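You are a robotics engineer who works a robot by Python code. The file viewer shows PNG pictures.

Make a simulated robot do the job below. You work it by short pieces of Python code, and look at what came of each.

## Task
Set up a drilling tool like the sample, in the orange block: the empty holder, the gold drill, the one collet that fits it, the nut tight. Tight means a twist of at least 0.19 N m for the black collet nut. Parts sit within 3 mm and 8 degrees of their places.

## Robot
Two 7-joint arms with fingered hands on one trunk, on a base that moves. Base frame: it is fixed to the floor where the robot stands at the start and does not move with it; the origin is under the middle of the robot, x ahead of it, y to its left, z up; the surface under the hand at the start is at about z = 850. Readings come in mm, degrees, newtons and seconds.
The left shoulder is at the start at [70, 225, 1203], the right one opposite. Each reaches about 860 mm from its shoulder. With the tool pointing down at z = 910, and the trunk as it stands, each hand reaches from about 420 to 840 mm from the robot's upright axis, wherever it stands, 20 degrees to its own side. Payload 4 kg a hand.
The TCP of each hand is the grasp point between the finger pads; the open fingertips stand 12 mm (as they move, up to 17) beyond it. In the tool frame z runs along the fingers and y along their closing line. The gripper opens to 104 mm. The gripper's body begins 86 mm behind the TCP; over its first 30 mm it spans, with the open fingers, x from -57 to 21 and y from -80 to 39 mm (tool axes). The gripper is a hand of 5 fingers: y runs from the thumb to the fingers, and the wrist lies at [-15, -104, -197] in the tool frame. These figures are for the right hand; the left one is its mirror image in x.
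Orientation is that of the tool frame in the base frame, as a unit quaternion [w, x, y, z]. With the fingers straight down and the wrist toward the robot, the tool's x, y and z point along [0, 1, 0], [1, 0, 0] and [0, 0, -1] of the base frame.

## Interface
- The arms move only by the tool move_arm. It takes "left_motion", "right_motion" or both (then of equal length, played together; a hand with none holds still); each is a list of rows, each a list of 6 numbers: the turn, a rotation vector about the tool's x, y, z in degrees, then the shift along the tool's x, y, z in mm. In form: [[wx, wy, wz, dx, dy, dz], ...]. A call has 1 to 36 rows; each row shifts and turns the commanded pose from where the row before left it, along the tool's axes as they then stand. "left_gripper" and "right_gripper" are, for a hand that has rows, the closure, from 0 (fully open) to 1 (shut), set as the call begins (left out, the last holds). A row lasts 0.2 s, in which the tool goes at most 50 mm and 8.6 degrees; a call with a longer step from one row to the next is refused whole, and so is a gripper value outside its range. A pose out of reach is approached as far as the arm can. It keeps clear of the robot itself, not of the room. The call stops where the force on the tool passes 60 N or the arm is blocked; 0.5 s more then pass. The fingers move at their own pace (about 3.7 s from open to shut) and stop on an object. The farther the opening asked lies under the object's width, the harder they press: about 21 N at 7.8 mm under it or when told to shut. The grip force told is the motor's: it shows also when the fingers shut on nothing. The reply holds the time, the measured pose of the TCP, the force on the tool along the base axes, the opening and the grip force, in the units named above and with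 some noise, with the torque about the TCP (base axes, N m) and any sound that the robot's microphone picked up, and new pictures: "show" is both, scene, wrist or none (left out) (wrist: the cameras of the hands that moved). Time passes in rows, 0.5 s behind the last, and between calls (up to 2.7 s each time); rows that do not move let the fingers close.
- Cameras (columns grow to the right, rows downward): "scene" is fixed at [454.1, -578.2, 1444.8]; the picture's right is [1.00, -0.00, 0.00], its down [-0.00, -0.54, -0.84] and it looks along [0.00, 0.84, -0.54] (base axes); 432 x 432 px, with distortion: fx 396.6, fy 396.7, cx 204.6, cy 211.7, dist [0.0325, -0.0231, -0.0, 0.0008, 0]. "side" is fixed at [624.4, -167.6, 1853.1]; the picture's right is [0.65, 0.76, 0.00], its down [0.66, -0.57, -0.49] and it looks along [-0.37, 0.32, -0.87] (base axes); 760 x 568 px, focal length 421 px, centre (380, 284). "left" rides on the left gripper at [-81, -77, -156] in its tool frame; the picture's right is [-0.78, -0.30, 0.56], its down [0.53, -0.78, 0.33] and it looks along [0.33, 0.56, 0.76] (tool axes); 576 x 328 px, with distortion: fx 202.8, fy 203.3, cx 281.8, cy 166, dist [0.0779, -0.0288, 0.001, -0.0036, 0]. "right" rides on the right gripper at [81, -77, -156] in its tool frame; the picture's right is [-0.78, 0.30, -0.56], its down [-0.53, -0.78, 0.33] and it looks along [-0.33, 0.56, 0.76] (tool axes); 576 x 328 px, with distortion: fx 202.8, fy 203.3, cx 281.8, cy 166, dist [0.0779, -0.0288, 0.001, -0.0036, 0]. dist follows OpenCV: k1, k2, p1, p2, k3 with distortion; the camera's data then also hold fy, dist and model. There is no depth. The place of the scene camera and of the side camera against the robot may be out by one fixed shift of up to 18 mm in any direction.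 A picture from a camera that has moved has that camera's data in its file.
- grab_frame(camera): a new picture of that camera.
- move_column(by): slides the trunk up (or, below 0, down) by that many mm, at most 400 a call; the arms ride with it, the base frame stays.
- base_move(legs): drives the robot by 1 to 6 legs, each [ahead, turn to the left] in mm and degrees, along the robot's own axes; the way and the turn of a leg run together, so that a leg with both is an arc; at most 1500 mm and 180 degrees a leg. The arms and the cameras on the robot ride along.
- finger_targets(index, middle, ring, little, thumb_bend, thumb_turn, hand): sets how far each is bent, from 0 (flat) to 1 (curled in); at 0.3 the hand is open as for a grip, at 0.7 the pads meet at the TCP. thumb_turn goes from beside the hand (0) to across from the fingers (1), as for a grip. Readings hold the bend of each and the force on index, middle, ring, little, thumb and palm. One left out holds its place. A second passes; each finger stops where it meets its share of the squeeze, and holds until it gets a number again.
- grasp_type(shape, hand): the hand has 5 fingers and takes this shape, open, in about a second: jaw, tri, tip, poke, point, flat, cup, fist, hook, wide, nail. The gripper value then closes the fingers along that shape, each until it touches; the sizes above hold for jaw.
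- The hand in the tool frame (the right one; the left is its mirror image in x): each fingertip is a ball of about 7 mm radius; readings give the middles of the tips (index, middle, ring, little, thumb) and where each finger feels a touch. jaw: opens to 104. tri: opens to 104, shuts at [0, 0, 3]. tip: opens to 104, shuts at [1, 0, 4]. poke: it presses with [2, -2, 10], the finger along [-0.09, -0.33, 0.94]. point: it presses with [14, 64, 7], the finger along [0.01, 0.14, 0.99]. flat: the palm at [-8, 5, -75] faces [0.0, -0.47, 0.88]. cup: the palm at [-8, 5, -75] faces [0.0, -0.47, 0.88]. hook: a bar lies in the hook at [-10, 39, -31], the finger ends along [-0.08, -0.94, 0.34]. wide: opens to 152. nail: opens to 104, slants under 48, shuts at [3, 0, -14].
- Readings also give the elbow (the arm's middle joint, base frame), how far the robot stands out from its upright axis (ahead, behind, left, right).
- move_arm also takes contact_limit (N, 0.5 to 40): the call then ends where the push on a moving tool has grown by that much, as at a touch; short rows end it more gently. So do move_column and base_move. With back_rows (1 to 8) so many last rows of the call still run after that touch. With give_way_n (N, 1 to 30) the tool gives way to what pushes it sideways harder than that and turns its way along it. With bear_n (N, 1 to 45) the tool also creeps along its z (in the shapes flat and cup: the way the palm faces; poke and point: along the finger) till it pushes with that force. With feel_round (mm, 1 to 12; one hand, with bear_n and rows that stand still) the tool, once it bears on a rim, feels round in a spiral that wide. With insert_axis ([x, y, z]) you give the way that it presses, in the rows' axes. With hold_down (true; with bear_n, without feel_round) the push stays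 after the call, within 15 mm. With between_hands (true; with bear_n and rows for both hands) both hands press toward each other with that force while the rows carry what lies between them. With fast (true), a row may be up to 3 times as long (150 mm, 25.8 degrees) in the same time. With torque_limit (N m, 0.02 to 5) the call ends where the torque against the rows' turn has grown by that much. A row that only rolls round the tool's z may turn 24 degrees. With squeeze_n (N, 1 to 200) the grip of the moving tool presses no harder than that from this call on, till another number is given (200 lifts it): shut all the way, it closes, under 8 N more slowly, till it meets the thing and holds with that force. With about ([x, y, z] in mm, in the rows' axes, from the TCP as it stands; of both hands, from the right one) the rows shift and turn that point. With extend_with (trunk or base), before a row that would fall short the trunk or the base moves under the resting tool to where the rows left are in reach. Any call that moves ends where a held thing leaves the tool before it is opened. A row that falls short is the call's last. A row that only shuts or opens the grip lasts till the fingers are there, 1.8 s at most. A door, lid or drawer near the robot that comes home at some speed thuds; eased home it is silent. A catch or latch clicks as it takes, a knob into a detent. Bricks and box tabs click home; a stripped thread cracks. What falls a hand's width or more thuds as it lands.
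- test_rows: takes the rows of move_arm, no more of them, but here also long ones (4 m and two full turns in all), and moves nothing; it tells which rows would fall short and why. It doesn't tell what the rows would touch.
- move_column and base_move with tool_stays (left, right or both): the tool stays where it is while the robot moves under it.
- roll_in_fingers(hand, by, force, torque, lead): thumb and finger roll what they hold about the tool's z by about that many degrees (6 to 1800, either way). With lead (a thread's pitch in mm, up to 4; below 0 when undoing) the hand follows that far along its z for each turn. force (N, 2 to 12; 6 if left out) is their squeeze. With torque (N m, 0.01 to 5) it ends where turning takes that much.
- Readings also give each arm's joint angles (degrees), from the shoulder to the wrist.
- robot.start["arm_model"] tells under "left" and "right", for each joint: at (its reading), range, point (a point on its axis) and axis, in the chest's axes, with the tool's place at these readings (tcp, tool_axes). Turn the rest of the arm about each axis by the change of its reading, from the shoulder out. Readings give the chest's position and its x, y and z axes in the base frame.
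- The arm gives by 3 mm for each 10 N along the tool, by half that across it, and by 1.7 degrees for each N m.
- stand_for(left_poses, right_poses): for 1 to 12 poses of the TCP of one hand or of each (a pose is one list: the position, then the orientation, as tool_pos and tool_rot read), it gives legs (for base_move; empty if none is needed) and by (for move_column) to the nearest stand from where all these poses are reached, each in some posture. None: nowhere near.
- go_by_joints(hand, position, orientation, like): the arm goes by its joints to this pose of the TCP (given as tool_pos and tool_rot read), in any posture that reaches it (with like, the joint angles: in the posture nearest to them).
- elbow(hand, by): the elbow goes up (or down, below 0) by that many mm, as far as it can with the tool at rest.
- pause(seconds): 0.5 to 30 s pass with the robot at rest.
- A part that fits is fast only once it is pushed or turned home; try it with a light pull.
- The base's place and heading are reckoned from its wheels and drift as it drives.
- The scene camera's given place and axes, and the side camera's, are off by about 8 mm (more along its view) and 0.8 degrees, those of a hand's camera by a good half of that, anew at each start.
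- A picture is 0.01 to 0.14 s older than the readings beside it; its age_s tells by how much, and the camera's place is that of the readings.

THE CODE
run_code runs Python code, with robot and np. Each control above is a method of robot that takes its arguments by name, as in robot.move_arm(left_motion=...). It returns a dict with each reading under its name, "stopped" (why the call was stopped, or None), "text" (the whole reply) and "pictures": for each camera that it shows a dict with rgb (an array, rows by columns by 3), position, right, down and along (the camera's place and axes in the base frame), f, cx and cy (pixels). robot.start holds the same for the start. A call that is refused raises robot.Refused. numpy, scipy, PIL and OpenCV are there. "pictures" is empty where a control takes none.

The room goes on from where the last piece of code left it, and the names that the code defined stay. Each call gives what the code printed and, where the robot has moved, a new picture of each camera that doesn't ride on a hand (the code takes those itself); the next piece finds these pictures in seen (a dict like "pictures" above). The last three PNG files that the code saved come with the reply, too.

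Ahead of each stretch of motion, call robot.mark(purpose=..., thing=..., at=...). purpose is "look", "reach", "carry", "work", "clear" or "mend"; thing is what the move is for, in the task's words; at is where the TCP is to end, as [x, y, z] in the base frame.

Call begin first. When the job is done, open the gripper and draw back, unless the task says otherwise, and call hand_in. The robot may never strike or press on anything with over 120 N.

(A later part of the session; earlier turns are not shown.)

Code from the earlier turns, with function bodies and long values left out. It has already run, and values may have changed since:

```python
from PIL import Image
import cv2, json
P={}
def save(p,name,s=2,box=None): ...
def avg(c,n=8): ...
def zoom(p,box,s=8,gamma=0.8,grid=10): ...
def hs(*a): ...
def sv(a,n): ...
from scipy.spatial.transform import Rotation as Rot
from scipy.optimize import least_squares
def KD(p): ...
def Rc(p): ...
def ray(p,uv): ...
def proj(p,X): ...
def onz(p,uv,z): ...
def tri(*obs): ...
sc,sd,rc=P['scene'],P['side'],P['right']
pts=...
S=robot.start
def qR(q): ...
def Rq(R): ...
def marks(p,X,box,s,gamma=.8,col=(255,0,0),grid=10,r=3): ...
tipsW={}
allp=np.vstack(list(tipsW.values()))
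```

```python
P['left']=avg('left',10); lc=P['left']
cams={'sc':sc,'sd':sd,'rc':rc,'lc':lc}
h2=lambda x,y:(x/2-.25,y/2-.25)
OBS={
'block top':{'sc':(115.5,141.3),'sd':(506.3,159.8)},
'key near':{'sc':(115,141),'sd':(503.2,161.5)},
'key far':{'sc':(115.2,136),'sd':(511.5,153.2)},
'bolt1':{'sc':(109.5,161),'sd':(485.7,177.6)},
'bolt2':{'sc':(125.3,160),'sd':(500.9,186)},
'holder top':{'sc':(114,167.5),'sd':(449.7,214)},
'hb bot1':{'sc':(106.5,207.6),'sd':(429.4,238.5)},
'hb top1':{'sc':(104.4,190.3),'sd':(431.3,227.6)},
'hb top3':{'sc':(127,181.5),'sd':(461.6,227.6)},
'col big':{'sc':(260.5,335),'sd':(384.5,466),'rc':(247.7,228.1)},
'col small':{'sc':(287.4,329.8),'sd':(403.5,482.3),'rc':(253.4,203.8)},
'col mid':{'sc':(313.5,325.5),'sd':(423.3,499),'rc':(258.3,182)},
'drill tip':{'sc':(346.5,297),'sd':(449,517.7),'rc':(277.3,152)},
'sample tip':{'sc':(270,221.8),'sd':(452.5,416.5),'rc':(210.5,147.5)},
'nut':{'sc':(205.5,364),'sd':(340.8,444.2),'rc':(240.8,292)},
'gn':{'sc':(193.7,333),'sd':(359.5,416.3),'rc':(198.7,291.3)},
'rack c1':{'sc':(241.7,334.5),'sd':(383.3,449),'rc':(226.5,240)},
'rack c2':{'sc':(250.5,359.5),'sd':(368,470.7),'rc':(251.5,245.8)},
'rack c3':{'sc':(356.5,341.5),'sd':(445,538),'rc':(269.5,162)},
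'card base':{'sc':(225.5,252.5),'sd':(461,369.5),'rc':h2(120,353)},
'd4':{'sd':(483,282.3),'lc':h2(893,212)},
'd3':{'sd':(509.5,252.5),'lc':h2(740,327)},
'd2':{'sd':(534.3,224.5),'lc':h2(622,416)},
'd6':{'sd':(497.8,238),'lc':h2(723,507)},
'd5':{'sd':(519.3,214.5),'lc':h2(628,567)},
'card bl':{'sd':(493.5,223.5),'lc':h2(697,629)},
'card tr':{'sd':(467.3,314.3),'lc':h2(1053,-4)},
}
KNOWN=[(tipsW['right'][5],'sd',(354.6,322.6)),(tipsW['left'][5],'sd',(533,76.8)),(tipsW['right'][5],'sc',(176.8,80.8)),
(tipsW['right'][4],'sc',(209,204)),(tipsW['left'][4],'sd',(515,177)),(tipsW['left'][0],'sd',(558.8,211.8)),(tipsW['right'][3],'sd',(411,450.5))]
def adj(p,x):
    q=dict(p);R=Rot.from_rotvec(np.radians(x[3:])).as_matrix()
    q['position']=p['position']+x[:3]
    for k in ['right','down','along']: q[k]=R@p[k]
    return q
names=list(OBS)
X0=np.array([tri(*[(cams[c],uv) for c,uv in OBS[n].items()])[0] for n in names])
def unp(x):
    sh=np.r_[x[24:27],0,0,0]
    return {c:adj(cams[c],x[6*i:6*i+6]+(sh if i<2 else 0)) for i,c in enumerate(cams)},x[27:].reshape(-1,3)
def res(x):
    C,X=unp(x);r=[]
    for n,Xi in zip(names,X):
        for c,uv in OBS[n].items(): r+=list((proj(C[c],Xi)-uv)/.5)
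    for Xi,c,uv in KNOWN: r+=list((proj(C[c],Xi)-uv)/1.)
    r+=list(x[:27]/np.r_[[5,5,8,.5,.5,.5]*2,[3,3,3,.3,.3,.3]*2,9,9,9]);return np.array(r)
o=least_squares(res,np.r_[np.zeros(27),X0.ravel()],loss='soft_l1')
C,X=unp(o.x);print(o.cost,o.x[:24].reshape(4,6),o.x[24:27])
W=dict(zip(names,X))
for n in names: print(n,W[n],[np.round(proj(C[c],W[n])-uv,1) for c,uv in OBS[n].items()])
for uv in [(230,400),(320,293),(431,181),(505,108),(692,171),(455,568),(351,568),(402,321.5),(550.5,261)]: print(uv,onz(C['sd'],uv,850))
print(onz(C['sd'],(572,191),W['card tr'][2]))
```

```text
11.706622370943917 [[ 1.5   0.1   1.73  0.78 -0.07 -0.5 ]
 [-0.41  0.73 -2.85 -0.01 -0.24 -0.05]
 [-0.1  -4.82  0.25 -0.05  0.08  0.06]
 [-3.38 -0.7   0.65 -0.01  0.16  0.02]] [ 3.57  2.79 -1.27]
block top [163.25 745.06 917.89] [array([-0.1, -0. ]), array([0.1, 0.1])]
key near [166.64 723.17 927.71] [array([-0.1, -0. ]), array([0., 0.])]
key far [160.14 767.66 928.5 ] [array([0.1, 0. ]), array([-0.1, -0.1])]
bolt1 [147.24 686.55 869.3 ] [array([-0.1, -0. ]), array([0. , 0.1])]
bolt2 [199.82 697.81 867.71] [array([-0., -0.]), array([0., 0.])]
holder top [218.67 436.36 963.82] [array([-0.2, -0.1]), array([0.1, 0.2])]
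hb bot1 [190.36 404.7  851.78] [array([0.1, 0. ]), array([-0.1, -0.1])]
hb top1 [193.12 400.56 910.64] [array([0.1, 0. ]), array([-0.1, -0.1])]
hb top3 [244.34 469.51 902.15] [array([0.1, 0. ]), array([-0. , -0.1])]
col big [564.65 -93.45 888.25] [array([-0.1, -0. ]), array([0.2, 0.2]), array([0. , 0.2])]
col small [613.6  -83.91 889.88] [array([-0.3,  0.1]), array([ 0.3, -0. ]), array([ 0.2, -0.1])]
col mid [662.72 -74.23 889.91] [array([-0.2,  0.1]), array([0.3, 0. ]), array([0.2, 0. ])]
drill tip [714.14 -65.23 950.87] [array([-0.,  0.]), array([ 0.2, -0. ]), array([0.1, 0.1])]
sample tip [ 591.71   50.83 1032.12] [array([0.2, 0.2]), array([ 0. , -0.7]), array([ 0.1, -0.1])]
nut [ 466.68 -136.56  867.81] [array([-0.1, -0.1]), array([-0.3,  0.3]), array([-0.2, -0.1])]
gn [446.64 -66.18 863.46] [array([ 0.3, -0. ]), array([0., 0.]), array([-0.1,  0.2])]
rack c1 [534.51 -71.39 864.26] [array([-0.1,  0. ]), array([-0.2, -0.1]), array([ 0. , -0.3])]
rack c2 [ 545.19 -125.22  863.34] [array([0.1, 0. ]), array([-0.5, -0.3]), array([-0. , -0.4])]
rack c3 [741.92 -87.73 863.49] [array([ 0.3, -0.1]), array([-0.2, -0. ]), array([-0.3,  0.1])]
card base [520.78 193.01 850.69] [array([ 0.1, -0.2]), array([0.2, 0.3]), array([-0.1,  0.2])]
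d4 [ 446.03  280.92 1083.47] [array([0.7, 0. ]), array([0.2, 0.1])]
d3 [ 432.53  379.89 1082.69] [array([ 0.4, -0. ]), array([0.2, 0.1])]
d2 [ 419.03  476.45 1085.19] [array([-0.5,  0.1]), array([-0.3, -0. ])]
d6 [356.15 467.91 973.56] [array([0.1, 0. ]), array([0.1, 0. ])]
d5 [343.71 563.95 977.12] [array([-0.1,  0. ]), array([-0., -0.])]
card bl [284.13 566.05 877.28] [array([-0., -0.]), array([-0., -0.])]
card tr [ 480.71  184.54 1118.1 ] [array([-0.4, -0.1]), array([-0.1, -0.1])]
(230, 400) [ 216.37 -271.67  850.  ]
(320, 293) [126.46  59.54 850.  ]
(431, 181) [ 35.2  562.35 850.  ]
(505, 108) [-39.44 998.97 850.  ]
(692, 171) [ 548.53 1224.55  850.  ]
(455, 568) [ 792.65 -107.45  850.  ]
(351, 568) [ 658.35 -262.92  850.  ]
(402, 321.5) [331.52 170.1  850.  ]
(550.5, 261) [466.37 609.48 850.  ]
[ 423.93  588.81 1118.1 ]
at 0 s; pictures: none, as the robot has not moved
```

```python
AM=S['arm_model']
def fk(h,q,dz=0,allp=False):
    m=AM[h];R=np.eye(3);t=np.zeros(3);ps=[]
    for i in range(7):
        a=np.array(m['axis'][i]);a=a/np.linalg.norm(a);p=np.array(m['point'][i])
        ps.append(R@p+t)
        Ri=Rot.from_rotvec(a*np.radians(q[i]-m['at'][i])).as_matrix()
        t=t+R@(p-Ri@p);R=R@Ri
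    c=np.array(S['chest position'])+[0,0,dz]
    out=(R@np.array(m['tcp'])+t+c,R@np.array(m['tool_axes']).T)
    return out+(np.array(ps)+c,) if allp else out
def Ryaw(y): return Rot.from_euler('z',y,degrees=True).as_matrix()@np.array([[0,1,0],[1,0,0],[0,0,-1.]]).T
def ik(h,p,R,dz=0,q0=None,w=.02):
    rg=np.array(AM[h]['range']);mid=rg.mean(1);hf=(rg[:,1]-rg[:,0])/2
    def f(q):
        a,B=fk(h,q,dz);return np.r_[a-p,np.degrees(Rot.from_matrix(B@R.T).as_rotvec())*3,((q-mid)/hf)**4*3]
    o=least_squares(f,np.clip(q0 if q0 is not None else AM[h]['at'],rg[:,0]+.1,rg[:,1]-.1),bounds=(rg[:,0],rg[:,1]),max_nfev=60)
    return o.x,np.linalg.norm(o.fun[:6]),np.min(np.minimum(o.x-rg[:,0],rg[:,1]-o.x))
import time;t0=time.time()
for dz in [0,120]:
  print('dz',dz)
  for n,p,ys in [('holder',(218,437,950),[-30,0,30,60,90,120]),('block',(163,745,955),[0,30,60,90,120]),('collet',(663,-74,890),[-60,-30,0]),('drill',(714,-65,945),[-60,-30,0]),('nut',(467,-137,865),[-70,-40,-10])]:
    for y in ys:
        q,e,m=ik('left',np.array(p),Ryaw(y),dz);print(n,y,np.round(q),round(e,1),round(m),np.round(fk('left',q,dz,True)[2][3]))
print(time.time()-t0)
```

```text
dz 0
holder -30 [-44.  29.  71. 134.  90. -93. -40.] 0.1 10 [-118.  403.  996.]
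holder 0 [-41.  20.  72. 144.  72. -91. -14.] 0.2 0 [-125.  359.  971.]
holder 30 [-42.  23.  69. 144.  61. -92.  15.] 32.1 0 [-123.  374.  978.]
holder 60 [ -50.   45.   59.  144.   50. -103.   65.] 51.6 0 [ -93.  470. 1051.]
holder 90 [ -66.   73.   56.  144.   56. -115.  126.] 38.3 0 [   1.  546. 1159.]
holder 120 [ -66.   76.   51.  144.   64. -115.  160.] 30.4 0 [  18.  550. 1165.]
block 0 [-39.  50.  86.  74.  80. -94. -57.] 0.0 21 [ -54.  490. 1047.]
block 30 [-34.  42.  86.  90.  61. -88. -26.] 0.0 27 [ -58.  460. 1008.]
block 60 [-31.  38.  81. 101.  41. -88.   7.] 0.0 27 [-54. 446. 989.]
block 90 [-32.  41.  74. 104.  24. -95.  41.] 0.0 20 [ -51.  457. 1000.]
block 120 [ -41.   51.   66.  100.   24. -108.   79.] 0.1 7 [ -49.  495. 1052.]
collet -60 [ 72.   3. -76.  49.  81. -52. -21.] 0.0 26 [ 387.  225. 1107.]
collet -30 [ 72.   5. -80.  61.  52. -55.  31.] 0.0 28 [ 386.  233. 1102.]
collet 0 [ 72.  -1. -82.  59.  37. -71.  66.] 0.1 22 [ 385.  198. 1105.]
drill -60 [ 81.  -8. -74.  21.  93. -58. -39.] 0.2 15 [ 392.  162. 1159.]
drill -30 [-66. 147.  51. 100.  49. -15.  76.] 177.5 0 [ 336.  392. 1307.]
drill 0 [-66. 147.  52. 102.  49. -26.  99.] 188.2 0 [ 336.  392. 1307.]
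nut -70 [ 62.  10. -80.  91.  57. -58.   9.] 0.0 33 [ 361.  265. 1049.]
nut -40 [ 63.   8. -86.  97.  35. -69.  52.] 0.0 31 [ 366.  251. 1055.]
nut -10 [ 71.  -0. -97.  94.  34. -84.  90.] 0.0 23 [ 383.  204. 1095.]
dz 120
holder -30 [-40.  17.  56. 125.  74. -86. -57.] 0.0 19 [-119.  338. 1076.]
holder 0 [-37.   4.  57. 134.  56. -80. -34.] 0.1 10 [-119.  268. 1055.]
holder 30 [-40.  -1.  49. 141.  31. -72.  -1.] 0.1 3 [-131.  237. 1060.]
holder 60 [-39.   3.  36. 144.   2. -81.  38.] 4.4 0 [-123.  252. 1056.]
holder 90 [ -25.   -3.   30.  143.  -23. -100.   55.] 0.1 1 [ -54.  218. 1016.]
holder 120 [ -25.   83.  -15.  136.   50. -105.  172.] 0.2 0 [  68.  552. 1271.]
block 0 [-31.  44.  75.  65.  76. -84. -68.] 0.0 31 [ -41.  467. 1126.]
block 30 [-25.  33.  78.  82.  55. -77. -37.] 0.0 38 [ -38.  422. 1079.]
block 60 [-20.  27.  76.  93.  31. -75.  -4.] 0.0 40 [ -20.  393. 1052.]
block 90 [ -9.  24.  72.  97.   3. -82.  23.] 0.0 33 [  29.  380. 1033.]
block 120 [ 12.  22.  74.  92. -30. -88.  37.] 0.1 27 [ 139.  368. 1032.]
collet -60 [ 64.  -7. -76.  25.  88. -42. -41.] 0.1 16 [ 365.  167. 1184.]
collet -30 [ 62.  -2. -81.  44.  48. -42.  25.] 0.0 21 [ 362.  197. 1168.]
collet 0 [ 62.  -7. -84.  42.  29. -56.  66.] 0.0 16 [ 358.  163. 1171.]
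drill -60 [ 71. -14. -67.   8.  90. -46. -53.] 12.1 6 [ 373.  130. 1228.]
drill -30 [ 70.  -7. -81.  29.  64. -41.  10.] 0.1 16 [ 377.  164. 1214.]
drill 0 [ 70. -13. -84.  27.  41. -52.  55.] 0.2 10 [ 370.  134. 1215.]
nut -70 [ 47.   7. -79.  77.  49. -48.  -3.] 0.0 30 [ 317.  246. 1102.]
nut -40 [ 44.   5. -81.  83.  21. -59.  43.] 0.0 28 [ 304.  237. 1089.]
nut -10 [ 45.  -1. -85.  81.   9. -77.  76.] 0.0 22 [ 304.  199. 1090.]
1.6392641067504883
at 0 s; pictures: none, as the robot has not moved
```

```python
def Rz(a): return Rot.from_euler('z',a,degrees=True).as_matrix()
cb0,cb1,ct0,ct1=np.array([331,170,850.]),np.array([275,575,850.]),np.array([481,185,1120.]),np.array([424,592,1120.])
CARD=np.array([(cb0*(1-u)+cb1*u)*(1-v)+(ct0*(1-u)+ct1*u)*v for u in np.linspace(0,1,21) for v in np.linspace(0,1,15)])
def segd(a,b,X):
    t=np.clip((X-a)@(b-a)/((b-a)@(b-a)),0,1);return np.linalg.norm(X-a-t[:,None]*(b-a),axis=1).min()
qa=[-30,30,70,100,55,-80,-30];qb=[60,0,-80,50,40,-55,50]
for hd in [-15,-25]:
  for dz in [100]:
    print('heading',hd,'dz',dz)
    for n,p,ys,q0 in [('holder',(218,437,950),[-20,0,20,40,60],qa),('block',(163,745,955),[-30,-10,10,30,60,90,120],qa),('collet',(663,-74,890),[0,30,45,60],qb),('drill',(714,-65,945),[-20,0,30],qb),('nut',(467,-137,865),[-40,-10,20],qb)]:
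        for y in ys:
            q,e,m=ik('left',Rz(-hd)@np.array(p),Ryaw(y-hd),dz,q0);J=fk('left',q,dz,True)[2]@Rz(hd).T
            print(n,y,np.round(q),round(e,1),round(m),np.round(J[3]),round(segd(J[3],J[5],CARD)))
P2={c:avg(c,24) for c in ['scene','side','right']}
sv(hs(zoom(P2['scene'],(298,290,358,345),14,1),zoom(P2['side'],(410,485,460,530),14,1)),'a.png')
a=P2['scene']['rgb'].astype(int)
for v in [303,306,312,316,322,324]: print(v,(a[v,334:354,0]-a[v,334:354,2]),a[v,334:354].sum(1)//3)
for v,u in [(335,260),(330,287),(326,313)]: print(a[v-1:v+2,u-9:u+10].sum(2)//3)
a=P2['side']['rgb'].astype(int)
for v,u in [(466,384),(482,403),(499,423)]: print(a[v,u-9:u+10].sum(1)//3)
```

```text
heading -15 dz 100
holder -20 [-43.  -0.  80. 126.  78. -90. -57.] 0.0 18 [ -85.  275. 1060.] 285
holder 0 [-40.  -7.  81. 132.  67. -84. -42.] 0.1 12 [ -82.  232. 1047.] 299
holder 20 [-40. -13.  79. 138.  54. -77. -23.] 0.1 6 [ -87.  200. 1050.] 302
holder 40 [-46. -14.  69. 144.  36. -70.   5.] 0.2 0 [-110.  197. 1071.] 295
holder 60 [-46. -11.  62. 144.  21. -75.  30.] 14.2 0 [-107.  214. 1069.] 274
block -30 [ -49.   53.   97.   28.   77. -102. -111.] 0.1 13 [  62.  502. 1184.] 338
block -10 [-45.  42. 100.  48.  75. -94. -88.] 0.0 21 [  25.  470. 1141.] 348
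block 10 [-40.  34. 102.  63.  68. -87. -66.] 0.0 26 [  11.  438. 1105.] 345
block 30 [-35.  28. 103.  75.  57. -82. -45.] 0.0 31 [  10.  410. 1075.] 334
block 60 [-29.  23. 100.  88.  35. -78. -13.] 0.0 37 [  25.  380. 1044.] 304
block 90 [-21.  23.  96.  94.  10. -82.  18.] 0.0 33 [  58.  370. 1027.] 260
block 120 [ 20.  32. 106.  91. -40. -78.  16.] 0.1 37 [ 258.  361. 1045.] 135
collet 0 [ 58.  18. -76.  70.  25. -69.  74.] 0.0 41 [ 413.  211. 1137.] 47
collet 30 [ 66.   9. -87.  58.  33. -82. 103.] 0.0 32 [ 425.  152. 1167.] 80
collet 45 [ 68.   2. -91.  47.  39. -87. 113.] 0.0 25 [ 421.  115. 1178.] 109
collet 60 [ 68.  -6. -89.  30.  43. -90. 118.] 0.1 17 [ 405.   67. 1182.] 153
drill -20 [ 63.  21. -69.  65.  39. -58.  42.] 0.0 44 [ 426.  226. 1164.] 43
drill 0 [ 66.  18. -76.  63.  34. -67.  67.] 0.0 41 [ 433.  203. 1178.] 60
drill 30 [ 73.   8. -87.  50.  39. -80.  95.] 0.0 31 [ 437.  142. 1204.] 104
nut -40 [ 41.  22. -74. 100.  17. -66.  51.] 0.0 44 [ 356.  249. 1069.] 76
nut -10 [ 49.  16. -86.  97.  13. -85.  89.] 0.0 30 [ 382.  205. 1092.] 70
nut 20 [  64.    5. -103.   87.   34.  -96.  126.] 0.0 19 [ 415.  134. 1154.] 90
heading -25 dz 100
holder -20 [-44.  -8.  92. 121.  81. -92. -63.] 0.0 15 [ -59.  250. 1066.] 285
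holder 0 [-36. -14.  97. 127.  71. -90. -49.] 0.1 9 [ -42.  205. 1042.] 299
holder 20 [-21. -17. 107. 134.  56. -93. -39.] 0.1 6 [  16.  158. 1005.] 302
holder 40 [-45. -23.  83. 139.  46. -68.  -3.] 0.3 0 [ -86.  167. 1081.] 295
holder 60 [-51. -21.  71. 144.  25. -69.  31.] 0.2 0 [-103.  184. 1101.] 277
block -30 [ -64.   52.  114.    8.   74.  -99. -124.] 10.1 2 [ 117.  493. 1225.] 319
block -10 [-57.  41. 114.  30.  75. -94. -99.] 0.1 9 [  72.  468. 1178.] 334
block 10 [-49.  31. 114.  51.  70. -87. -74.] 0.0 17 [  44.  432. 1130.] 337
block 30 [-44.  24. 114.  66.  61. -80. -51.] 0.0 22 [  34.  402. 1097.] 330
block 60 [-37.  19. 112.  81.  40. -74. -17.] 0.0 29 [  42.  370. 1063.] 303
block 90 [-31.  20. 108.  88.  15. -78.  17.] 0.0 35 [  68.  360. 1044.] 260
block 120 [-17.  27. 109.  85. -15. -87.  37.] 0.0 28 [ 148.  366. 1033.] 207
collet 0 [ 56.  34. -76.  82.  26. -72.  81.] 0.0 43 [ 446.  225. 1146.] 24
collet 30 [ 67.  25. -91.  72.  37. -85. 111.] 0.0 30 [ 467.  166. 1181.] 65
collet 45 [ 71.  20. -96.  64.  46. -89. 123.] 0.0 26 [ 469.  133. 1195.] 92
collet 60 [  73.   14. -100.   53.   56.  -92.  132.] 0.0 23 [ 466.   99. 1202.] 120
drill -20 [ 59.  38. -68.  78.  39. -60.  49.] 0.0 55 [ 453.  245. 1168.] 43
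drill 0 [ 65.  35. -77.  76.  35. -70.  74.] 0.0 45 [ 465.  222. 1185.] 59
drill 30 [ 74.  26. -92.  66.  43. -83. 103.] 0.0 32 [ 479.  164. 1218.] 100
nut -40 [ 37.  34. -71. 108.  15. -68.  58.] 0.0 36 [ 390.  252. 1078.] 51
nut -10 [ 49.  27. -87. 105.  14. -88.  96.] 0.0 27 [ 424.  198. 1106.] 41
nut 20 [  66.   16. -105.   96.   37.  -98.  134.] 0.0 17 [ 456.  119. 1167.] 85
303 [-14 -14 -15 -14 -13 -14 -13 -10  -4  10  30  51  62  59  43  20   3  -5  -7  -8] [134 133 131 131 130 129 128 127 128 115  79  69  73  76  84  81  78  78  79  81]
306 [-14 -14 -14 -14 -14 -14 -10   0  18  35  49  59  60  47  24   3  -8  -9  -8  -8] [137 138 138 138 137 136 134 127  99  65  57  68  72  76 104 125 116  82  71  74]
312 [-15 -14 -14 -14 -14 -13  -7   8  28  45  54  49  30   7  -8 -13 -15 -14 -14 -13] [140 141 141 141 140 141 139  96  54  48  60  67  94 127 131 129 128 129 128 126]
316 [-15 -15 -15 -14 -10  -2  14  30  47  54  48  27   3 -11 -14 -14 -14 -14 -13 -14] [138 138 137 137 138 128  70  43  53  66  77 104 135 136 133 130 129 128 127 125]
322 [-89 -85 -77 -55 -21  11  32  41  38  20  -4 -18 -20 -17 -14 -14 -14 -13 -14 -13] [ 86  83  82  79  74  57  54  59  62  68  93 130 141 136 134 131 129 127 126 125]
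324 [-88 -82 -68 -41 -10  15  29  32  19 -11 -41 -52 -40 -26 -18 -15 -15 -14 -14 -13] [ 83  83  76  57  53  45  49  55  61  68  75  87 127 135 131 126 125 125 123 122]
[[ 73  71  81  98  96  79  36  12  11  13  21  25  41  64  85  98  76  73  75]
 [ 73  73  91 105  92  76  25   5  13  17  17  15  12  31  76  95  78  71  73]
 [ 74  74  91  99  80  74  32   7  12  16  17  15  12  38  90 104  95  74  71]]
[[ 80  78  82  99 107 110 109 101  86 140 157 124 111 104  86  76  75  78  79]
 [ 73  73  89 102 106 110 108  86  43  66  96  86  92 108 109  91  75  75  76]
 [ 72  72  91  93  91 106 104  79  32  14  27  49  94 113 115 100  81  73  75]]
[[ 83  80  83  98 104 119 113  74  44  67 105 144 127 105 100  89  88  90  91]
 [ 79  79  89  98  97 119 102  48  13  16  29  51  58  97 118 103  89  89  90]
 [ 80  79  88  91  77 107 100  58  23  16  13  16  55 108 120 111  93  88  89]]
[ 85  84  78  81 195 173  72   8   7   9   9   4  25  98 148 128  55  61  69]
[ 79  78  75  74 167 156 170 179  65   2   1  53 163 162 177 131  56  59  64]
[ 83  83  77  84 128 175 170  68   4   1   9  13  77 169 171 138  58  61  66]
at 0 s; pictures: a.png
```

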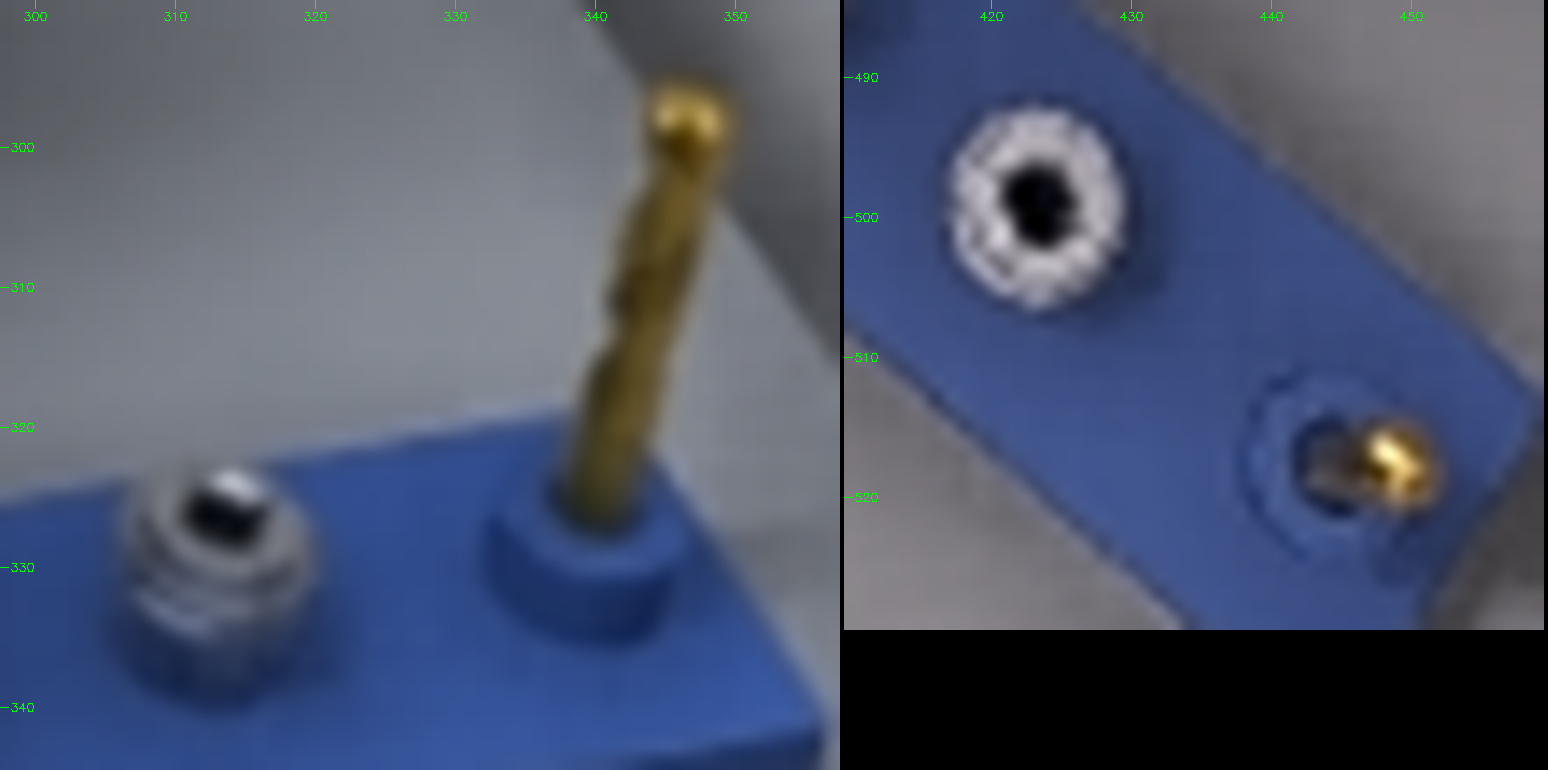

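```python
for hd,dz in [(0,80),(-10,130),(-20,160),(-20,200),(-30,200),(-30,235)]:
    print('heading',hd,'dz',dz)
    for n,p,ys,q0 in [('holder',(218,437,950),[0,30,60,90,120],qa),('holderUp',(218,437,1030),[0,30,60,90],qa),('block',(163,745,955),[0,30,60,90,120],qa),('collet',(663,-74,890),[30,45,60],qb),('drill',(714,-65,945),[0,30],qb),('nut',(467,-137,865),[0,30],qb)]:
        for y in ys:
            q,e,m=ik('left',Rz(-hd)@np.array(p),Ryaw(y-hd),dz,q0);J=fk('left',q,dz,True)[2]@Rz(hd).T
            print(' ',n,y,np.round(q),round(e,1),round(m),np.round(J[3]),round(segd(J[3],J[5],CARD)))
sv(zoom(sd,(200,240,360,420),6,.5),'a.png')
```

```text
-31.] 0.1 5 [ -99.  276. 1083.] 338
  holderUp 30 [-39.  -3.  77. 144.  53. -86.  -5.] 14.5 0 [ -95.  248. 1074.] 337
  holderUp 60 [-42.   6.  68. 144.  35. -93.  33.] 41.1 0 [ -92.  298. 1085.] 302
  holderUp 90 [ -57.   40.   47.  144.   30. -115.  104.] 37.7 0 [ -47.  465. 1190.] 231
  block 0 [-37.  39.  92.  57.  72. -87. -76.] 0.0 28 [   2.  455. 1137.] 357
  block 30 [-30.  29.  94.  76.  55. -78. -45.] 0.0 36 [   1.  408. 1091.] 339
  block 60 [-23.  23.  92.  88.  32. -74. -13.] 0.0 41 [  18.  376. 1061.] 307
  block 90 [-15.  22.  88.  93.   6. -79.  18.] 0.0 36 [  57.  364. 1044.] 261
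  block 120 [ 24.  26. 100.  90. -42. -73.  18.] 0.0 42 [ 251.  352. 1069.] 155
  collet 30 [ 61.  -2. -83.  43.  26. -76.  97.] 0.0 21 [ 389.  126. 1177.] 121
  collet 45 [ 64. -12. -84.  25.  30. -78. 105.] 0.2 11 [ 375.   73. 1192.] 169
  collet 60 [ 65. -21. -81.   8.  32. -77. 112.] 11.1 2 [ 356.   30. 1207.] 214
  drill 0 [ 65.   7. -77.  51.  32. -61.  63.] 0.0 30 [ 409.  181. 1197.] 89
  drill 30 [ 69.  -5. -83.  32.  33. -73.  89.] 0.1 18 [ 402.  108. 1218.] 146
  nut 0 [ 43.   6. -82.  85.   6. -86.  89.] 0.0 29 [ 334.  186. 1091.] 113
  nut 30 [ 55.  -4. -97.  73.  27. -98. 124.] 0.0 17 [ 367.  123. 1144.] 127
heading -20 dz 160
  holder 0 [-39. -14.  82. 123.  66. -77. -53.] 0.1 9 [ -66.  202. 1107.] 299
  holder 30 [-51. -18.  66. 131.  46. -55. -11.] 0.1 5 [-113.  193. 1154.] 300
  holder 60 [-55. -15.  53. 137.  11. -60.  41.] 0.1 7 [-122.  211. 1167.] 277
  holder 90 [-49.  -9.  46. 138.  -7. -85.  74.] 0.1 6 [ -92.  237. 1135.] 236
  holder 120 [ -27.  -11.   55.  134.  -22. -106.   80.] 0.1 9 [  -4.  191. 1066.] 188
  holderUp 0 [-40.  -9.  91. 132.  72. -88. -43.] 0.1 12 [ -66.  228. 1110.] 338
  holderUp 30 [-30. -17.  94. 141.  50. -86. -20.] 0.2 3 [ -35.  170. 1084.] 339
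  holderUp 60 [-43. -16.  77. 144.  30. -79.  22.] 18.0 0 [ -83.  196. 1121.] 315
  holderUp 90 [ -38.   -4.   64.  144.    3. -105.   58.] 25.8 0 [ -41.  252. 1095.] 253
  block 0 [-44.  37. 105.  40.  71. -85. -89.] 0.0 22 [  50.  451. 1185.] 348
  block 30 [-36.  25. 106.  64.  58. -74. -55.] 0.0 30 [  33.  397. 1132.] 336
  block 60 [-30.  19. 103.  79.  37. -68. -19.] 0.0 36 [  42.  361. 1100.] 306
  block 90 [-24.  19.  99.  85.  11. -71.  17.] 0.0 42 [  67.  349. 1083.] 262
  block 120 [-12.  24. 100.  82. -16. -80.  42.] 0.0 35 [ 134.  354. 1076.] 214
  collet 30 [ 55.  12. -77.  55.  22. -79. 102.] 0.0 35 [ 416.  143. 1180.] 97
  collet 45 [ 59.   6. -81.  44.  28. -84. 113.] 0.0 29 [ 416.  105. 1194.] 127
  collet 60 [ 61.  -3. -81.  26.  34. -85. 119.] 0.1 20 [ 403.   53. 1207.] 177
  drill 0 [ 57.  22. -70.  63.  26. -64.  68.] 0.0 45 [ 430.  197. 1197.] 77
  drill 30 [ 64.  13. -80.  50.  30. -78.  96.] 0.0 36 [ 439.  138. 1222.] 119
  nut 0 [ 26.  12. -63.  89.  -9. -85.  81.] 0.0 30 [ 301.  182. 1072.] 131
  nut 30 [ 52.   7. -95.  78.  25. -98. 130.] 0.0 17 [ 393.  119. 1156.] 115
heading -20 dz 200
  holder 0 [-41. -14.  75. 117.  66. -69. -56.] 0.1 9 [ -75.  205. 1154.] 299
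  holder 30 [-53. -16.  59. 125.  43. -47. -10.] 0.1 7 [-117.  204. 1200.] 300
  holder 60 [-56. -13.  47. 131.   5. -54.  46.] 0.1 10 [-121.  221. 1207.] 277
  holder 90 [-50.  -7.  42. 132. -10. -79.  79.] 0.1 12 [ -93.  243. 1178.] 236
  holder 120 [ -34.   -7.   47.  128.  -17. -102.   92.] 0.0 13 [ -29.  221. 1122.] 188
  holderUp 0 [-38. -12.  87. 128.  68. -84. -48.] 0.1 11 [ -62.  210. 1145.] 338
  holderUp 30 [-44. -19.  77. 137.  49. -67. -14.] 0.1 4 [ -93.  179. 1171.] 339
  holderUp 60 [-53. -16.  60. 143.  17. -67.  36.] 0.2 1 [-117.  203. 1199.] 316
  holderUp 90 [-46.  -9.  53. 144.  -3. -91.  68.] 1.8 0 [ -83.  233. 1166.] 273
  block 0 [-43.  40. 102.  29.  73. -80. -96.] 0.1 23 [  66.  459. 1230.] 352
  block 30 [-35.  26. 104.  58.  59. -69. -59.] 0.0 31 [  40.  396. 1167.] 340
  block 60 [-28.  19. 101.  73.  37. -62. -21.] 0.0 38 [  46.  356. 1135.] 308
  block 90 [-23.  18.  97.  80.  10. -64.  18.] 0.0 41 [  69.  342. 1119.] 263
  block 120 [-16.  22.  95.  77. -13. -75.  49.] 0.0 40 [ 115.  351. 1116.] 217
  collet 30 [ 51.   8. -72.  45.  15. -73. 100.] 0.0 31 [ 397.  122. 1200.] 129
  collet 45 [ 55.  -0. -76.  31.  22. -76. 110.] 0.0 23 [ 394.   76. 1217.] 169
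  collet 60 [ 58. -11. -65.   9.  16. -74. 115.] 6.7 7 [ 375.   17. 1239.] 228
  drill 0 [ 53.  19. -67.  56.  22. -59.  67.] 0.0 42 [ 418.  182. 1217.] 99
  drill 30 [ 59.   9. -75.  41.  24. -72.  94.] 0.0 32 [ 423.  119. 1239.] 146
  nut 0 [ 24.  10. -63.  82. -11. -79.  84.] 0.0 33 [ 292.  177. 1107.] 154
  nut 30 [ 33.   3. -71.  70.  -2. -96. 113.] 0.1 19 [ 316.  123. 1128.] 159
heading -30 dz 200
  holder 0 [-26. -18. 103. 112.  63. -85. -67.] 0.1 5 [  10.  161. 1115.] 299
  holder 30 [-56. -22.  66. 120.  53. -43. -15.] 0.1 1 [-101.  193. 1222.] 300
  holder 60 [-61. -20.  53. 127.  11. -47.  48.] 0.1 3 [-108.  213. 1238.] 277
  holder 90 [-56. -14.  50. 130.  -4. -73.  81.] 0.1 9 [ -84.  233. 1209.] 236
  holder 120 [-44. -10.  54. 127.  -7. -98.  99.] 0.0 13 [ -35.  234. 1157.] 188
  holderUp 0 [-31. -16. 106. 122.  69. -92. -56.] 0.1 7 [ -10.  185. 1128.] 338
  holderUp 30 [ -7. -15. 123. 131.  46. -96. -44.] 0.1 8 [  95.  124. 1083.] 323
  holderUp 60 [-61. -23.  66. 139.  24. -59.  39.] 0.2 0 [-114.  197. 1245.] 316
  holderUp 90 [-52. -18.  63. 142.   5. -84.  69.] 0.2 2 [ -82.  213. 1200.] 275
  block 0 [ -56.   41.  109.    8.   82.  -76. -108.] 11.6 6 [ 115.  459. 1274.] 340
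  block 30 [-46.  24. 111.  43.  68. -66. -67.] 0.0 20 [  64.  399. 1202.] 338
  block 60 [-38.  16. 110.  63.  45. -57. -25.] 0.0 28 [  59.  354. 1160.] 308
  block 90 [-33.  15. 106.  72.  17. -60.  17.] 0.0 33 [  77.  338. 1141.] 263
  block 120 [-29.  20. 104.  70.  -5. -72.  52.] 0.0 37 [ 111.  350. 1139.] 218
  collet 30 [ 42.  22. -60.  61.  10. -80. 101.] 0.0 35 [ 416.  144. 1177.] 95
  collet 45 [ 48.  18. -68.  52.  19. -85. 114.] 0.0 30 [ 428.  112. 1196.] 118
  collet 60 [ 53.  12. -73.  40.  28. -88. 125.] 0.0 27 [ 431.   73. 1213.] 154
  drill 0 [ 47.  34. -62.  69.  22. -63.  72.] 0.0 52 [ 444.  202. 1216.] 87
  drill 30 [ 56.  27. -75.  59.  27. -78. 101.] 0.0 37 [ 461.  147. 1238.] 124
  nut 0 [ 21.  20. -60.  90.  -9. -83.  89.] 0.0 32 [ 326.  183. 1110.] 128
  nut 30 [ 24.  11. -58.  80.  -9. -99. 111.] 0.1 16 [ 320.  127. 1107.] 145
heading -30 dz 235
  holder 0 [-15. -15. 111. 106.  56. -89. -77.] 0.0 8 [  60.  147. 1127.] 299
  holder 30 [-57. -20.  60. 115.  51. -36. -14.] 0.1 3 [ -99.  207. 1257.] 300
  holder 60 [-60. -17.  49. 121.   6. -43.  53.] 0.1 6 [-102.  224. 1267.] 277
  holder 90 [-55. -12.  45. 123.  -7. -69.  86.] 0.1 11 [ -79.  241. 1240.] 236
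  holder 120 [-44.  -9.  50. 121.  -8. -94. 104.] 0.0 14 [ -34.  241. 1193.] 188
  holderUp 0 [-26. -16. 106. 118.  65. -91. -62.] 0.1 7 [  10.  169. 1150.] 338
  holderUp 30 [-60. -23.  70. 127.  55. -47. -11.] 0.2 0 [-111.  196. 1274.] 339
  holderUp 60 [-60. -23.  61. 134.  19. -54.  40.] 0.2 0 [-111.  196. 1273.] 316
  holderUp 90 [-55. -16.  56. 137.   1. -79.  75.] 0.1 7 [ -87.  222. 1243.] 275
  block 0 [ -52.   40.  112.    8.   77.  -72. -111.] 20.5 6 [ 118.  453. 1294.] 342
  block 30 [-46.  27. 108.  33.  73. -61. -74.] 0.0 20 [  77.  408. 1242.] 341
  block 60 [-37.  17. 107.  57.  47. -52. -28.] 0.0 29 [  65.  356. 1194.] 310
  block 90 [-32.  16. 104.  66.  17. -53.  18.] 0.0 34 [  81.  338. 1175.] 263
  block 120 [-29.  21. 101.  64.  -5. -66.  55.] 0.0 37 [ 113.  350. 1174.] 218
  collet 30 [ 38.  16. -50.  53.   1. -74.  97.] 0.0 39 [ 391.  122. 1191.] 128
  collet 45 [ 42.  11. -51.  42.   3. -80. 108.] 0.0 34 [ 395.   85. 1203.] 155
  collet 60 [ 51.   5. -61.  24.  16. -79. 120.] 0.1 22 [ 405.   36. 1236.] 203
  drill 0 [ 43.  30. -58.  63.  17. -59.  70.] 0.0 53 [ 430.  188. 1229.] 103
  drill 30 [ 49.  22. -63.  52.  16. -75.  97.] 0.0 40 [ 437.  131. 1240.] 137
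  nut 0 [ 20.  18. -61.  83. -11. -77.  92.] 0.0 38 [ 320.  175. 1141.] 148
  nut 30 [ 26.  10. -63.  72.  -5. -94. 116.] 0.1 21 [ 326.  120. 1146.] 162
at 0 s; pictures: a.png
```

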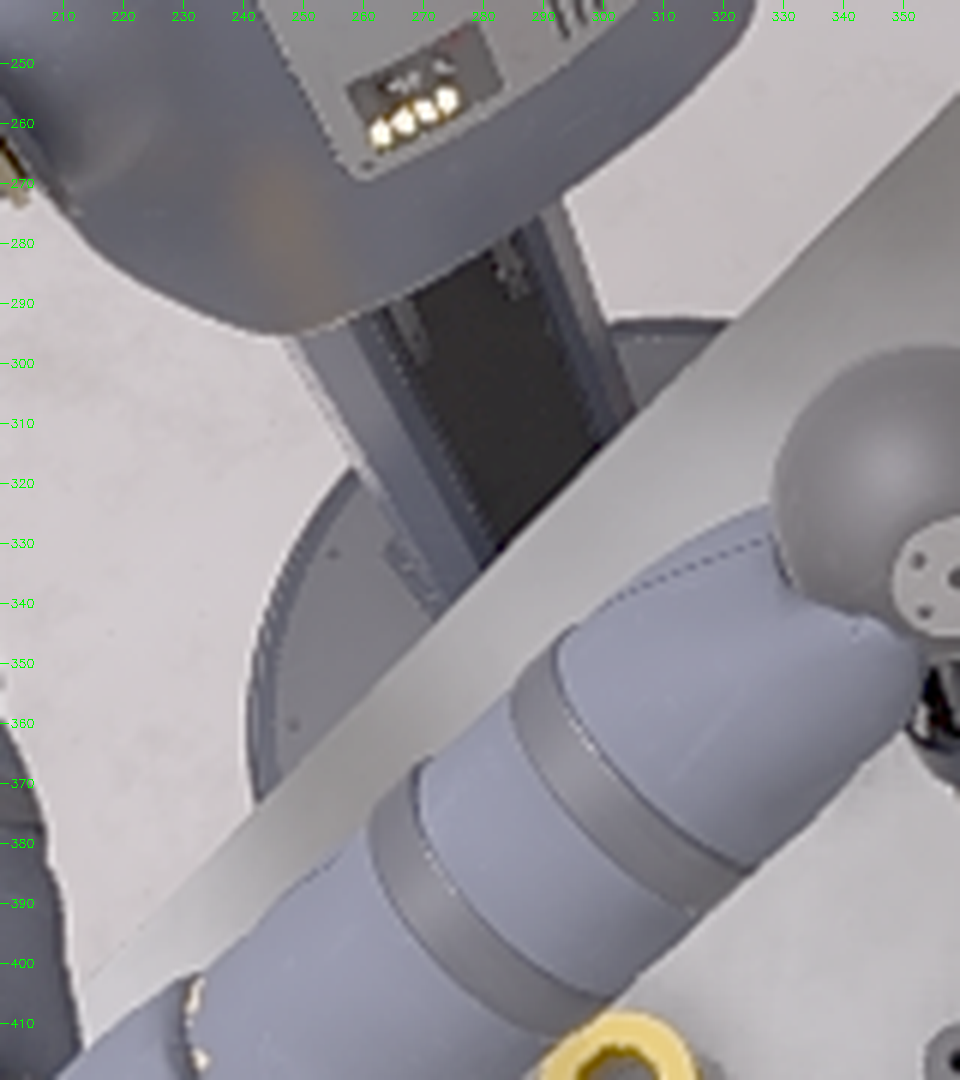

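```python
def circ(c,r,z,n=72,a0=0,a1=360):
    t=np.radians(np.linspace(a0,a1,n));return np.c_[c[0]+r*np.cos(t),c[1]+r*np.sin(t),np.full(n,z)]
def draw(p,curves,box,s,gamma=.7,grid=10,col=(255,0,0)):
    a=zoom(p,box,s,gamma,grid)
    for cv in curves:
        uv=(np.atleast_2d(proj(p,cv))-box[:2]+.5)*s
        cv2.polylines(a,[np.round(uv*16).astype(np.int32)],False,col,1,cv2.LINE_AA,4)
    return a
def slots(c,ang,z0,z1,w=8,r0=16.3,r1=21.6):
    L=[]
    for a in [ang,ang+180]:
        R=Rz(a);cc=np.r_[c[:2],0]
        for z in [z0,z1]: L.append(np.array([[r1,-w,z],[r0,-w,z],[r0,w,z],[r1,w,z]])@R.T+cc)
        for y in [-w,w]: L.append(np.array([[r1,y,z0],[r1,y,z1]])@R.T+cc)
    return L
C['sc']['rgb']=P2['scene']['rgb'];C['sd']['rgb']=P2['side']['rgb'];C['rc']['rgb']=P2['right']['rgb']
c=W['holder top'];cv=[circ(c,16,964),circ(c,23,928),circ(c,23,908)]+slots(c,-42,908,928)
sv(np.vstack([hs(draw(C['sd'],v,(430,205,465,240),14,.45),draw(C['sc'],v,(98,160,133,195),14,.45)) for v in [[],cv]]),'a.png')
c=W['sample tip'];cv=[circ(c,21,976),circ(c,21,956),circ(c,23,928),circ(c,23,908),circ(c,5,1030),circ(c,10.5,976)]+slots(c,25,908,928)
sv(np.vstack([hs(draw(C['rc'],v,(165,135,225,200),9,.45),draw(C['sc'],v,(240,218,295,283),9,.45)) for v in [[],cv]]),'b.png')
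for n,p,ys,q0 in [('holder',(218,437,950),[0,20,40,60],qa),('holderUp',(218,437,1030),[0,20,40,60],qa),('block',(163,745,955),[-30,-15,0,15,30],qa)]:
    for y in ys:
        q,e,m=ik('left',np.array(p),Ryaw(y),200,q0);J=fk('left',q,200,True)[2]
        print(' ',n,y,np.round(q),round(e,1),round(m),np.round(J[3]))
```

```text
holder 0 [-37.   1.  50. 122.  53. -68. -43.] 0.0 22 [-119.  247. 1132.]
  holder 20 [-41.  -1.  44. 127.  37. -58. -17.] 0.0 17 [-136.  232. 1144.]
  holder 40 [-44.  -1.  36. 131.  14. -57.  16.] 0.0 13 [-145.  234. 1152.]
  holder 60 [-43.   2.  28. 132.  -6. -66.  46.] 0.0 12 [-140.  249. 1148.]
  holderUp 0 [-37.   4.  57. 134.  56. -80. -34.] 0.1 10 [-119.  268. 1135.]
  holderUp 20 [-39.  -0.  53. 139.  41. -74. -14.] 0.1 5 [-126.  241. 1137.]
  holderUp 40 [-41.  -0.  45. 143.  21. -73.  13.] 0.1 1 [-133.  237. 1142.]
  holderUp 60 [-39.   3.  36. 144.   2. -81.  38.] 4.4 0 [-123.  252. 1136.]
  block -30 [ -19.   61.   41.   22.   97.  -86. -115.] 0.1 20 [  36.  521. 1257.]
  block -15 [-26.  51.  60.  41.  85. -81. -95.] 0.0 34 [  -5.  492. 1222.]
  block 0 [-25.  42.  69.  53.  74. -77. -79.] 0.0 38 [ -20.  462. 1189.]
  block 15 [-22.  35.  73.  64.  63. -73. -63.] 0.0 42 [ -21.  432. 1161.]
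  block 30 [-19.  30.  76.  72.  52. -69. -47.] 0.0 46 [ -15.  406. 1139.]
at 0 s; pictures: a.png, b.png
```

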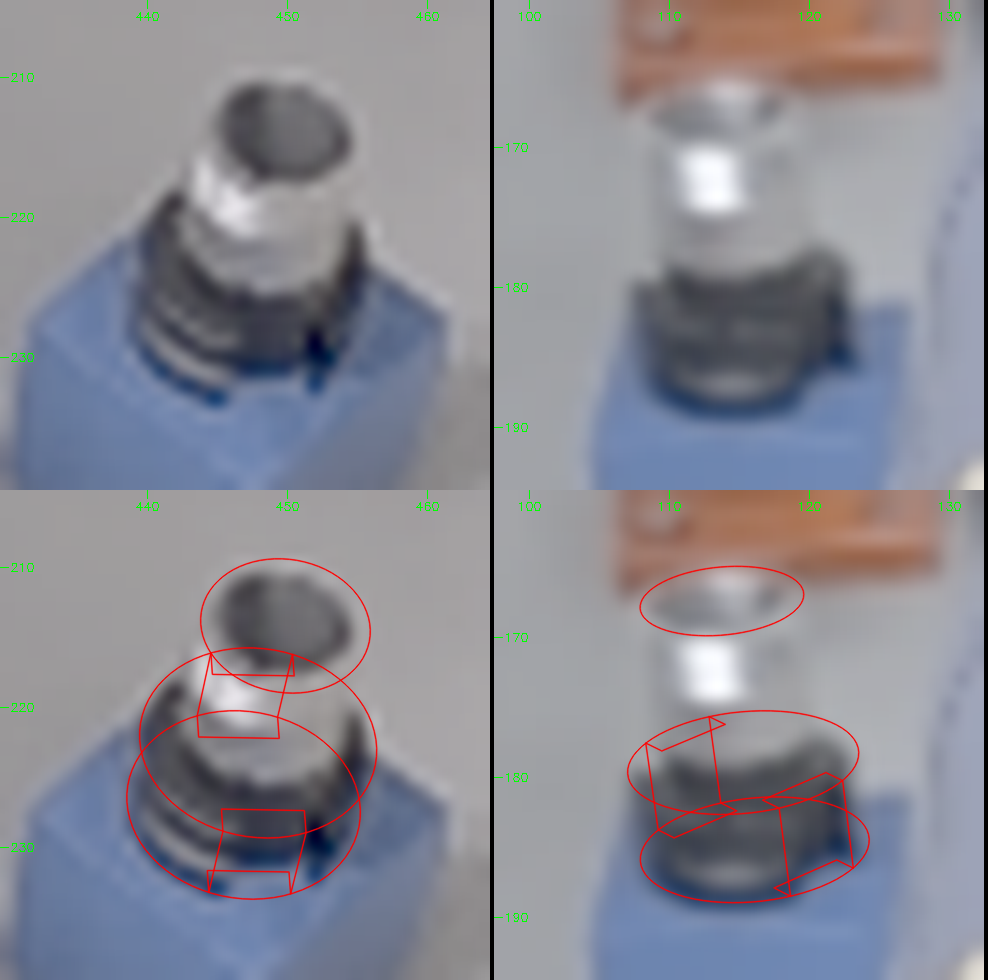

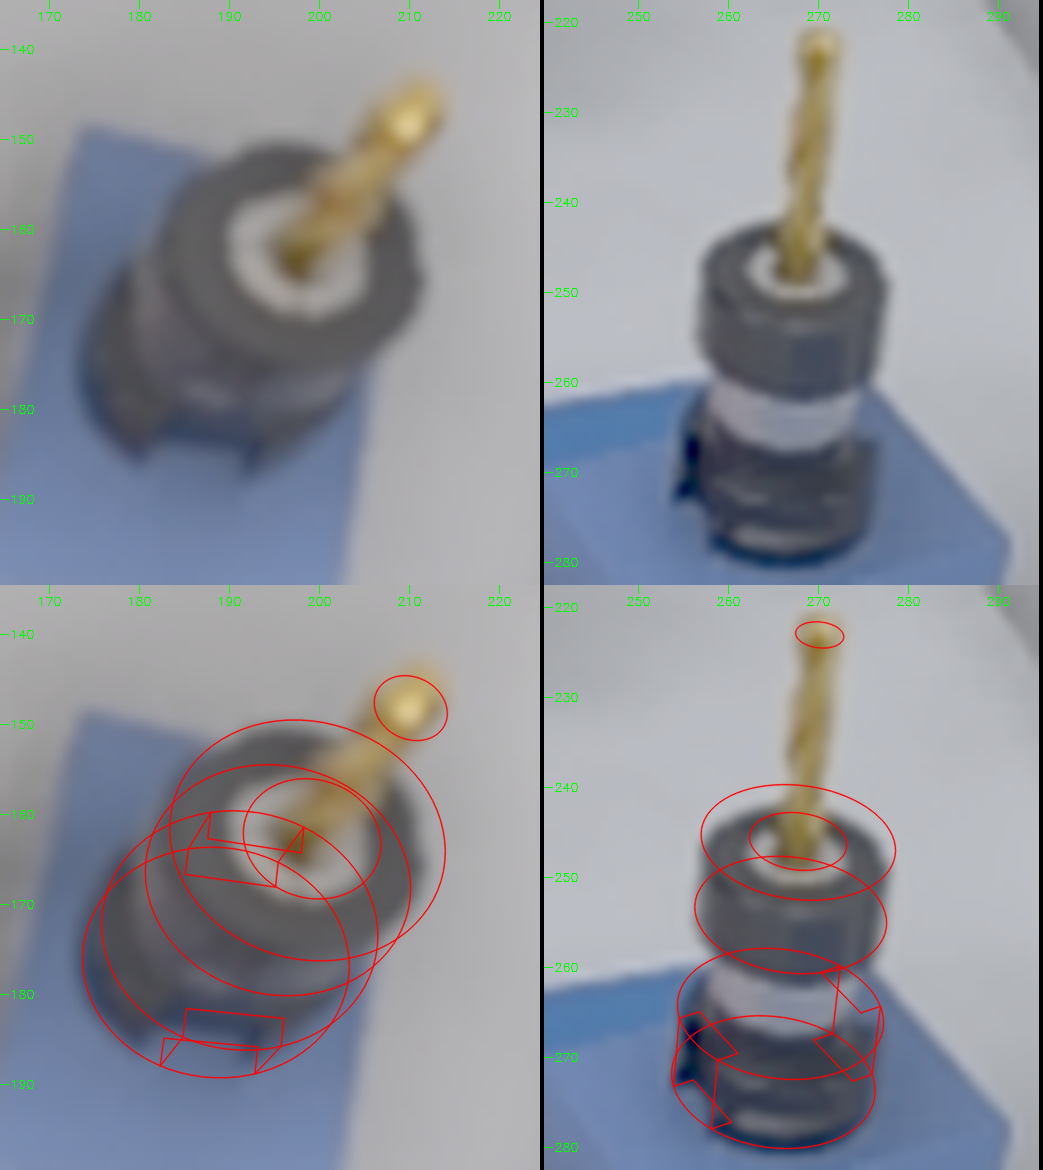

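```python
from scipy.interpolate import PchipInterpolator
LAST=dict(S)
def rep(r,h='left',full=False):
    global LAST
    LAST=r
    R=qR(r[h+'_tool_rot'])
    print('t',r.get('t'),'stopped:',r['stopped'],'| pos',r[h+'_tool_pos'],'yaw %.1f'%np.degrees(np.arctan2(R[1,1],R[0,1])),'z',np.round(np.degrees(R[:2,2]),1),'F',r[h+'_ft_force'],'T',r[h+'_torque'])
    print('  w',r[h+'_grip_width'],'gf',r[h+'_gripper_force'],'ff',r[h+'_finger forces'],'bend',r[h+'_bend'],'\n  tips',r[h+'_fingertips'],'\n  q',r[h+'_joint angles'],'elbow',r[h+'_elbow'],'chest',r['chest position'])
    for k in r:
        if k not in S: print('  ',k,r[k])
    if full: print(r['text'])
    return r
def cur(h='left'): return np.array(LAST[h+'_tool_pos']),qR(LAST[h+'_tool_rot'])
def yawof(R): return np.degrees(np.arctan2(R[1,1],R[0,1]))
def torows(ps,Rs):
    return [list(map(float,np.r_[np.degrees(Rot.from_matrix(Rs[i].T@Rs[i+1]).as_rotvec()),Rs[i].T@(ps[i+1]-ps[i])])) for i in range(len(ps)-1)]
def path(wps,start,step=35,turn=6,nmin=2):
    # wps: [x,y,z,yaw]; tool straight down
    A=np.array([start]+list(wps),float)
    d=np.maximum(np.linalg.norm(np.diff(A[:,:3],axis=0),axis=1)/step,np.abs(np.diff(A[:,3]))/turn)+1e-6
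    s=np.r_[0,np.cumsum(d)];f=PchipInterpolator(s,A)
    n=max(nmin,int(np.ceil(s[-1]+1.5)))
    w=np.minimum(1,np.minimum(np.arange(n)+1,n-np.arange(n))/2.6);u=np.r_[0,np.cumsum(w)]/w.sum()*s[-1]
    Q=f(u);return torows(Q[:,:3],[Ryaw(y) for y in Q[:,3]]),Q
print([robot.grab_frame(camera='left')['pictures']['left']['position'] for i in range(3)])
robot.mark(purpose='reach',thing='the empty holder',at=[218,437,950])
r=rep(robot.move_column(by=200,tool_stays='left'),full=True)
p,R=cur();rows,Q=path([[245,462,1050,40]],np.r_[p,yawof(R)])
print(robot.test_rows(left_motion=rows)['text'])
```

```text
[array([ 322.1,  382.3, 1342. ]), array([ 322.1,  382.3, 1342. ]), array([ 322.1,  382.3, 1342. ])]
t 3.4 stopped: None | pos [398.8, 461.8, 1185.3] yaw -0.0 z [-0.1 -0.1] F [0.4, -0.8, 1.0] T [0.0, -0.02, -0.01]
  w 103.6 gf 0.0 ff [0.0, 0.0, 0.0, 0.0, 0.0, 0.0] bend [0.3, 0.3, 0.3, 0.3, 0.3, 0.97] 
  tips [[-5.3, 58.0, 3.3], [11.4, 59.6, 4.2], [27.9, 60.2, -0.3], [43.0, 57.2, -18.7], [-0.1, -58.3, 1.6]] 
  q [-18.6, 55.1, 40.7, 123.6, 63.2, -84.9, 8.2] elbow [29.9, 502.2, 1225.5] chest [-0.4, -0.1, 1401.9]
t: 3.4
left_tool_pos: [398.8, 461.8, 1185.3]
left_tool_rot: [0.0, 0.707, 0.707, -0.001]
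left_ft_force: [0.4, -0.8, 1.0]
left_torque: [0.0, -0.02, -0.01]
left_grip_width: 103.6
left_gripper_force: 0.0
left_shape: jaw
left_bend: [0.3, 0.3, 0.3, 0.3, 0.3, 0.97]
left_finger forces: [0.0, 0.0, 0.0, 0.0, 0.0, 0.0]
left_fingertips: [[-5.3, 58.0, 3.3], [11.4, 59.6, 4.2], [27.9, 60.2, -0.3], [43.0, 57.2, -18.7], [-0.1, -58.3, 1.6]]
left_joint angles: [-18.6, 55.1, 40.7, 123.6, 63.2, -84.9, 8.2]
left_elbow: [29.9, 502.2, 1225.5]
right_tool_pos: [531.8, -21.5, 1316.8]
right_tool_rot: [0.0, 0.707, 0.707, 0.0]
right_ft_force: [0.4, -0.2, -0.2]
right_torque: [-0.04, 0.01, -0.01]
right_grip_width: 103.5
right_gripper_force: 0.1
right_shape: jaw
right_bend: [0.3, 0.3, 0.3, 0.3, 0.3, 0.97]
right_finger forces: [0.0, 0.1, 0.0, 0.0, 0.0, 0.0]
right_fingertips: [[5.8, 57.7, 3.4], [-11.1, 59.5, 3.6], [-27.2, 59.0, -0.4], [-43.0, 57.0, -19.6], [0.6, -59.1, 1.8]]
right_joint angles: [85.0, 18.9, -63.5, 105.5, -126.9, 107.6, -108.8]
right_elbow: [388.6, -314.7, 1385.3]
trunk travel left (down, up): [-898.0, 42.0]
robot x, y, heading: [0.7, -3.1, 0.1]
stands out: [608.0, 270.0, 574.0, 384.0]
chest position: [-0.4, -0.1, 1401.9]
chest axes: [[1.0, 0.0, -0.0001], [0.0, 1.0, -0.0001], [0.0001, 0.0001, 1.0]]
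every row is in reach
left fingertips at the last pose, as now bent (base frame): [[294.0, 495.0, 1048.0], [283.0, 508.0, 1047.0], [273.0, 522.0, 1051.0], [261.0, 532.0, 1070.0], [200.0, 424.0, 1049.0]]
at 3 s; pictures: scene, side
```

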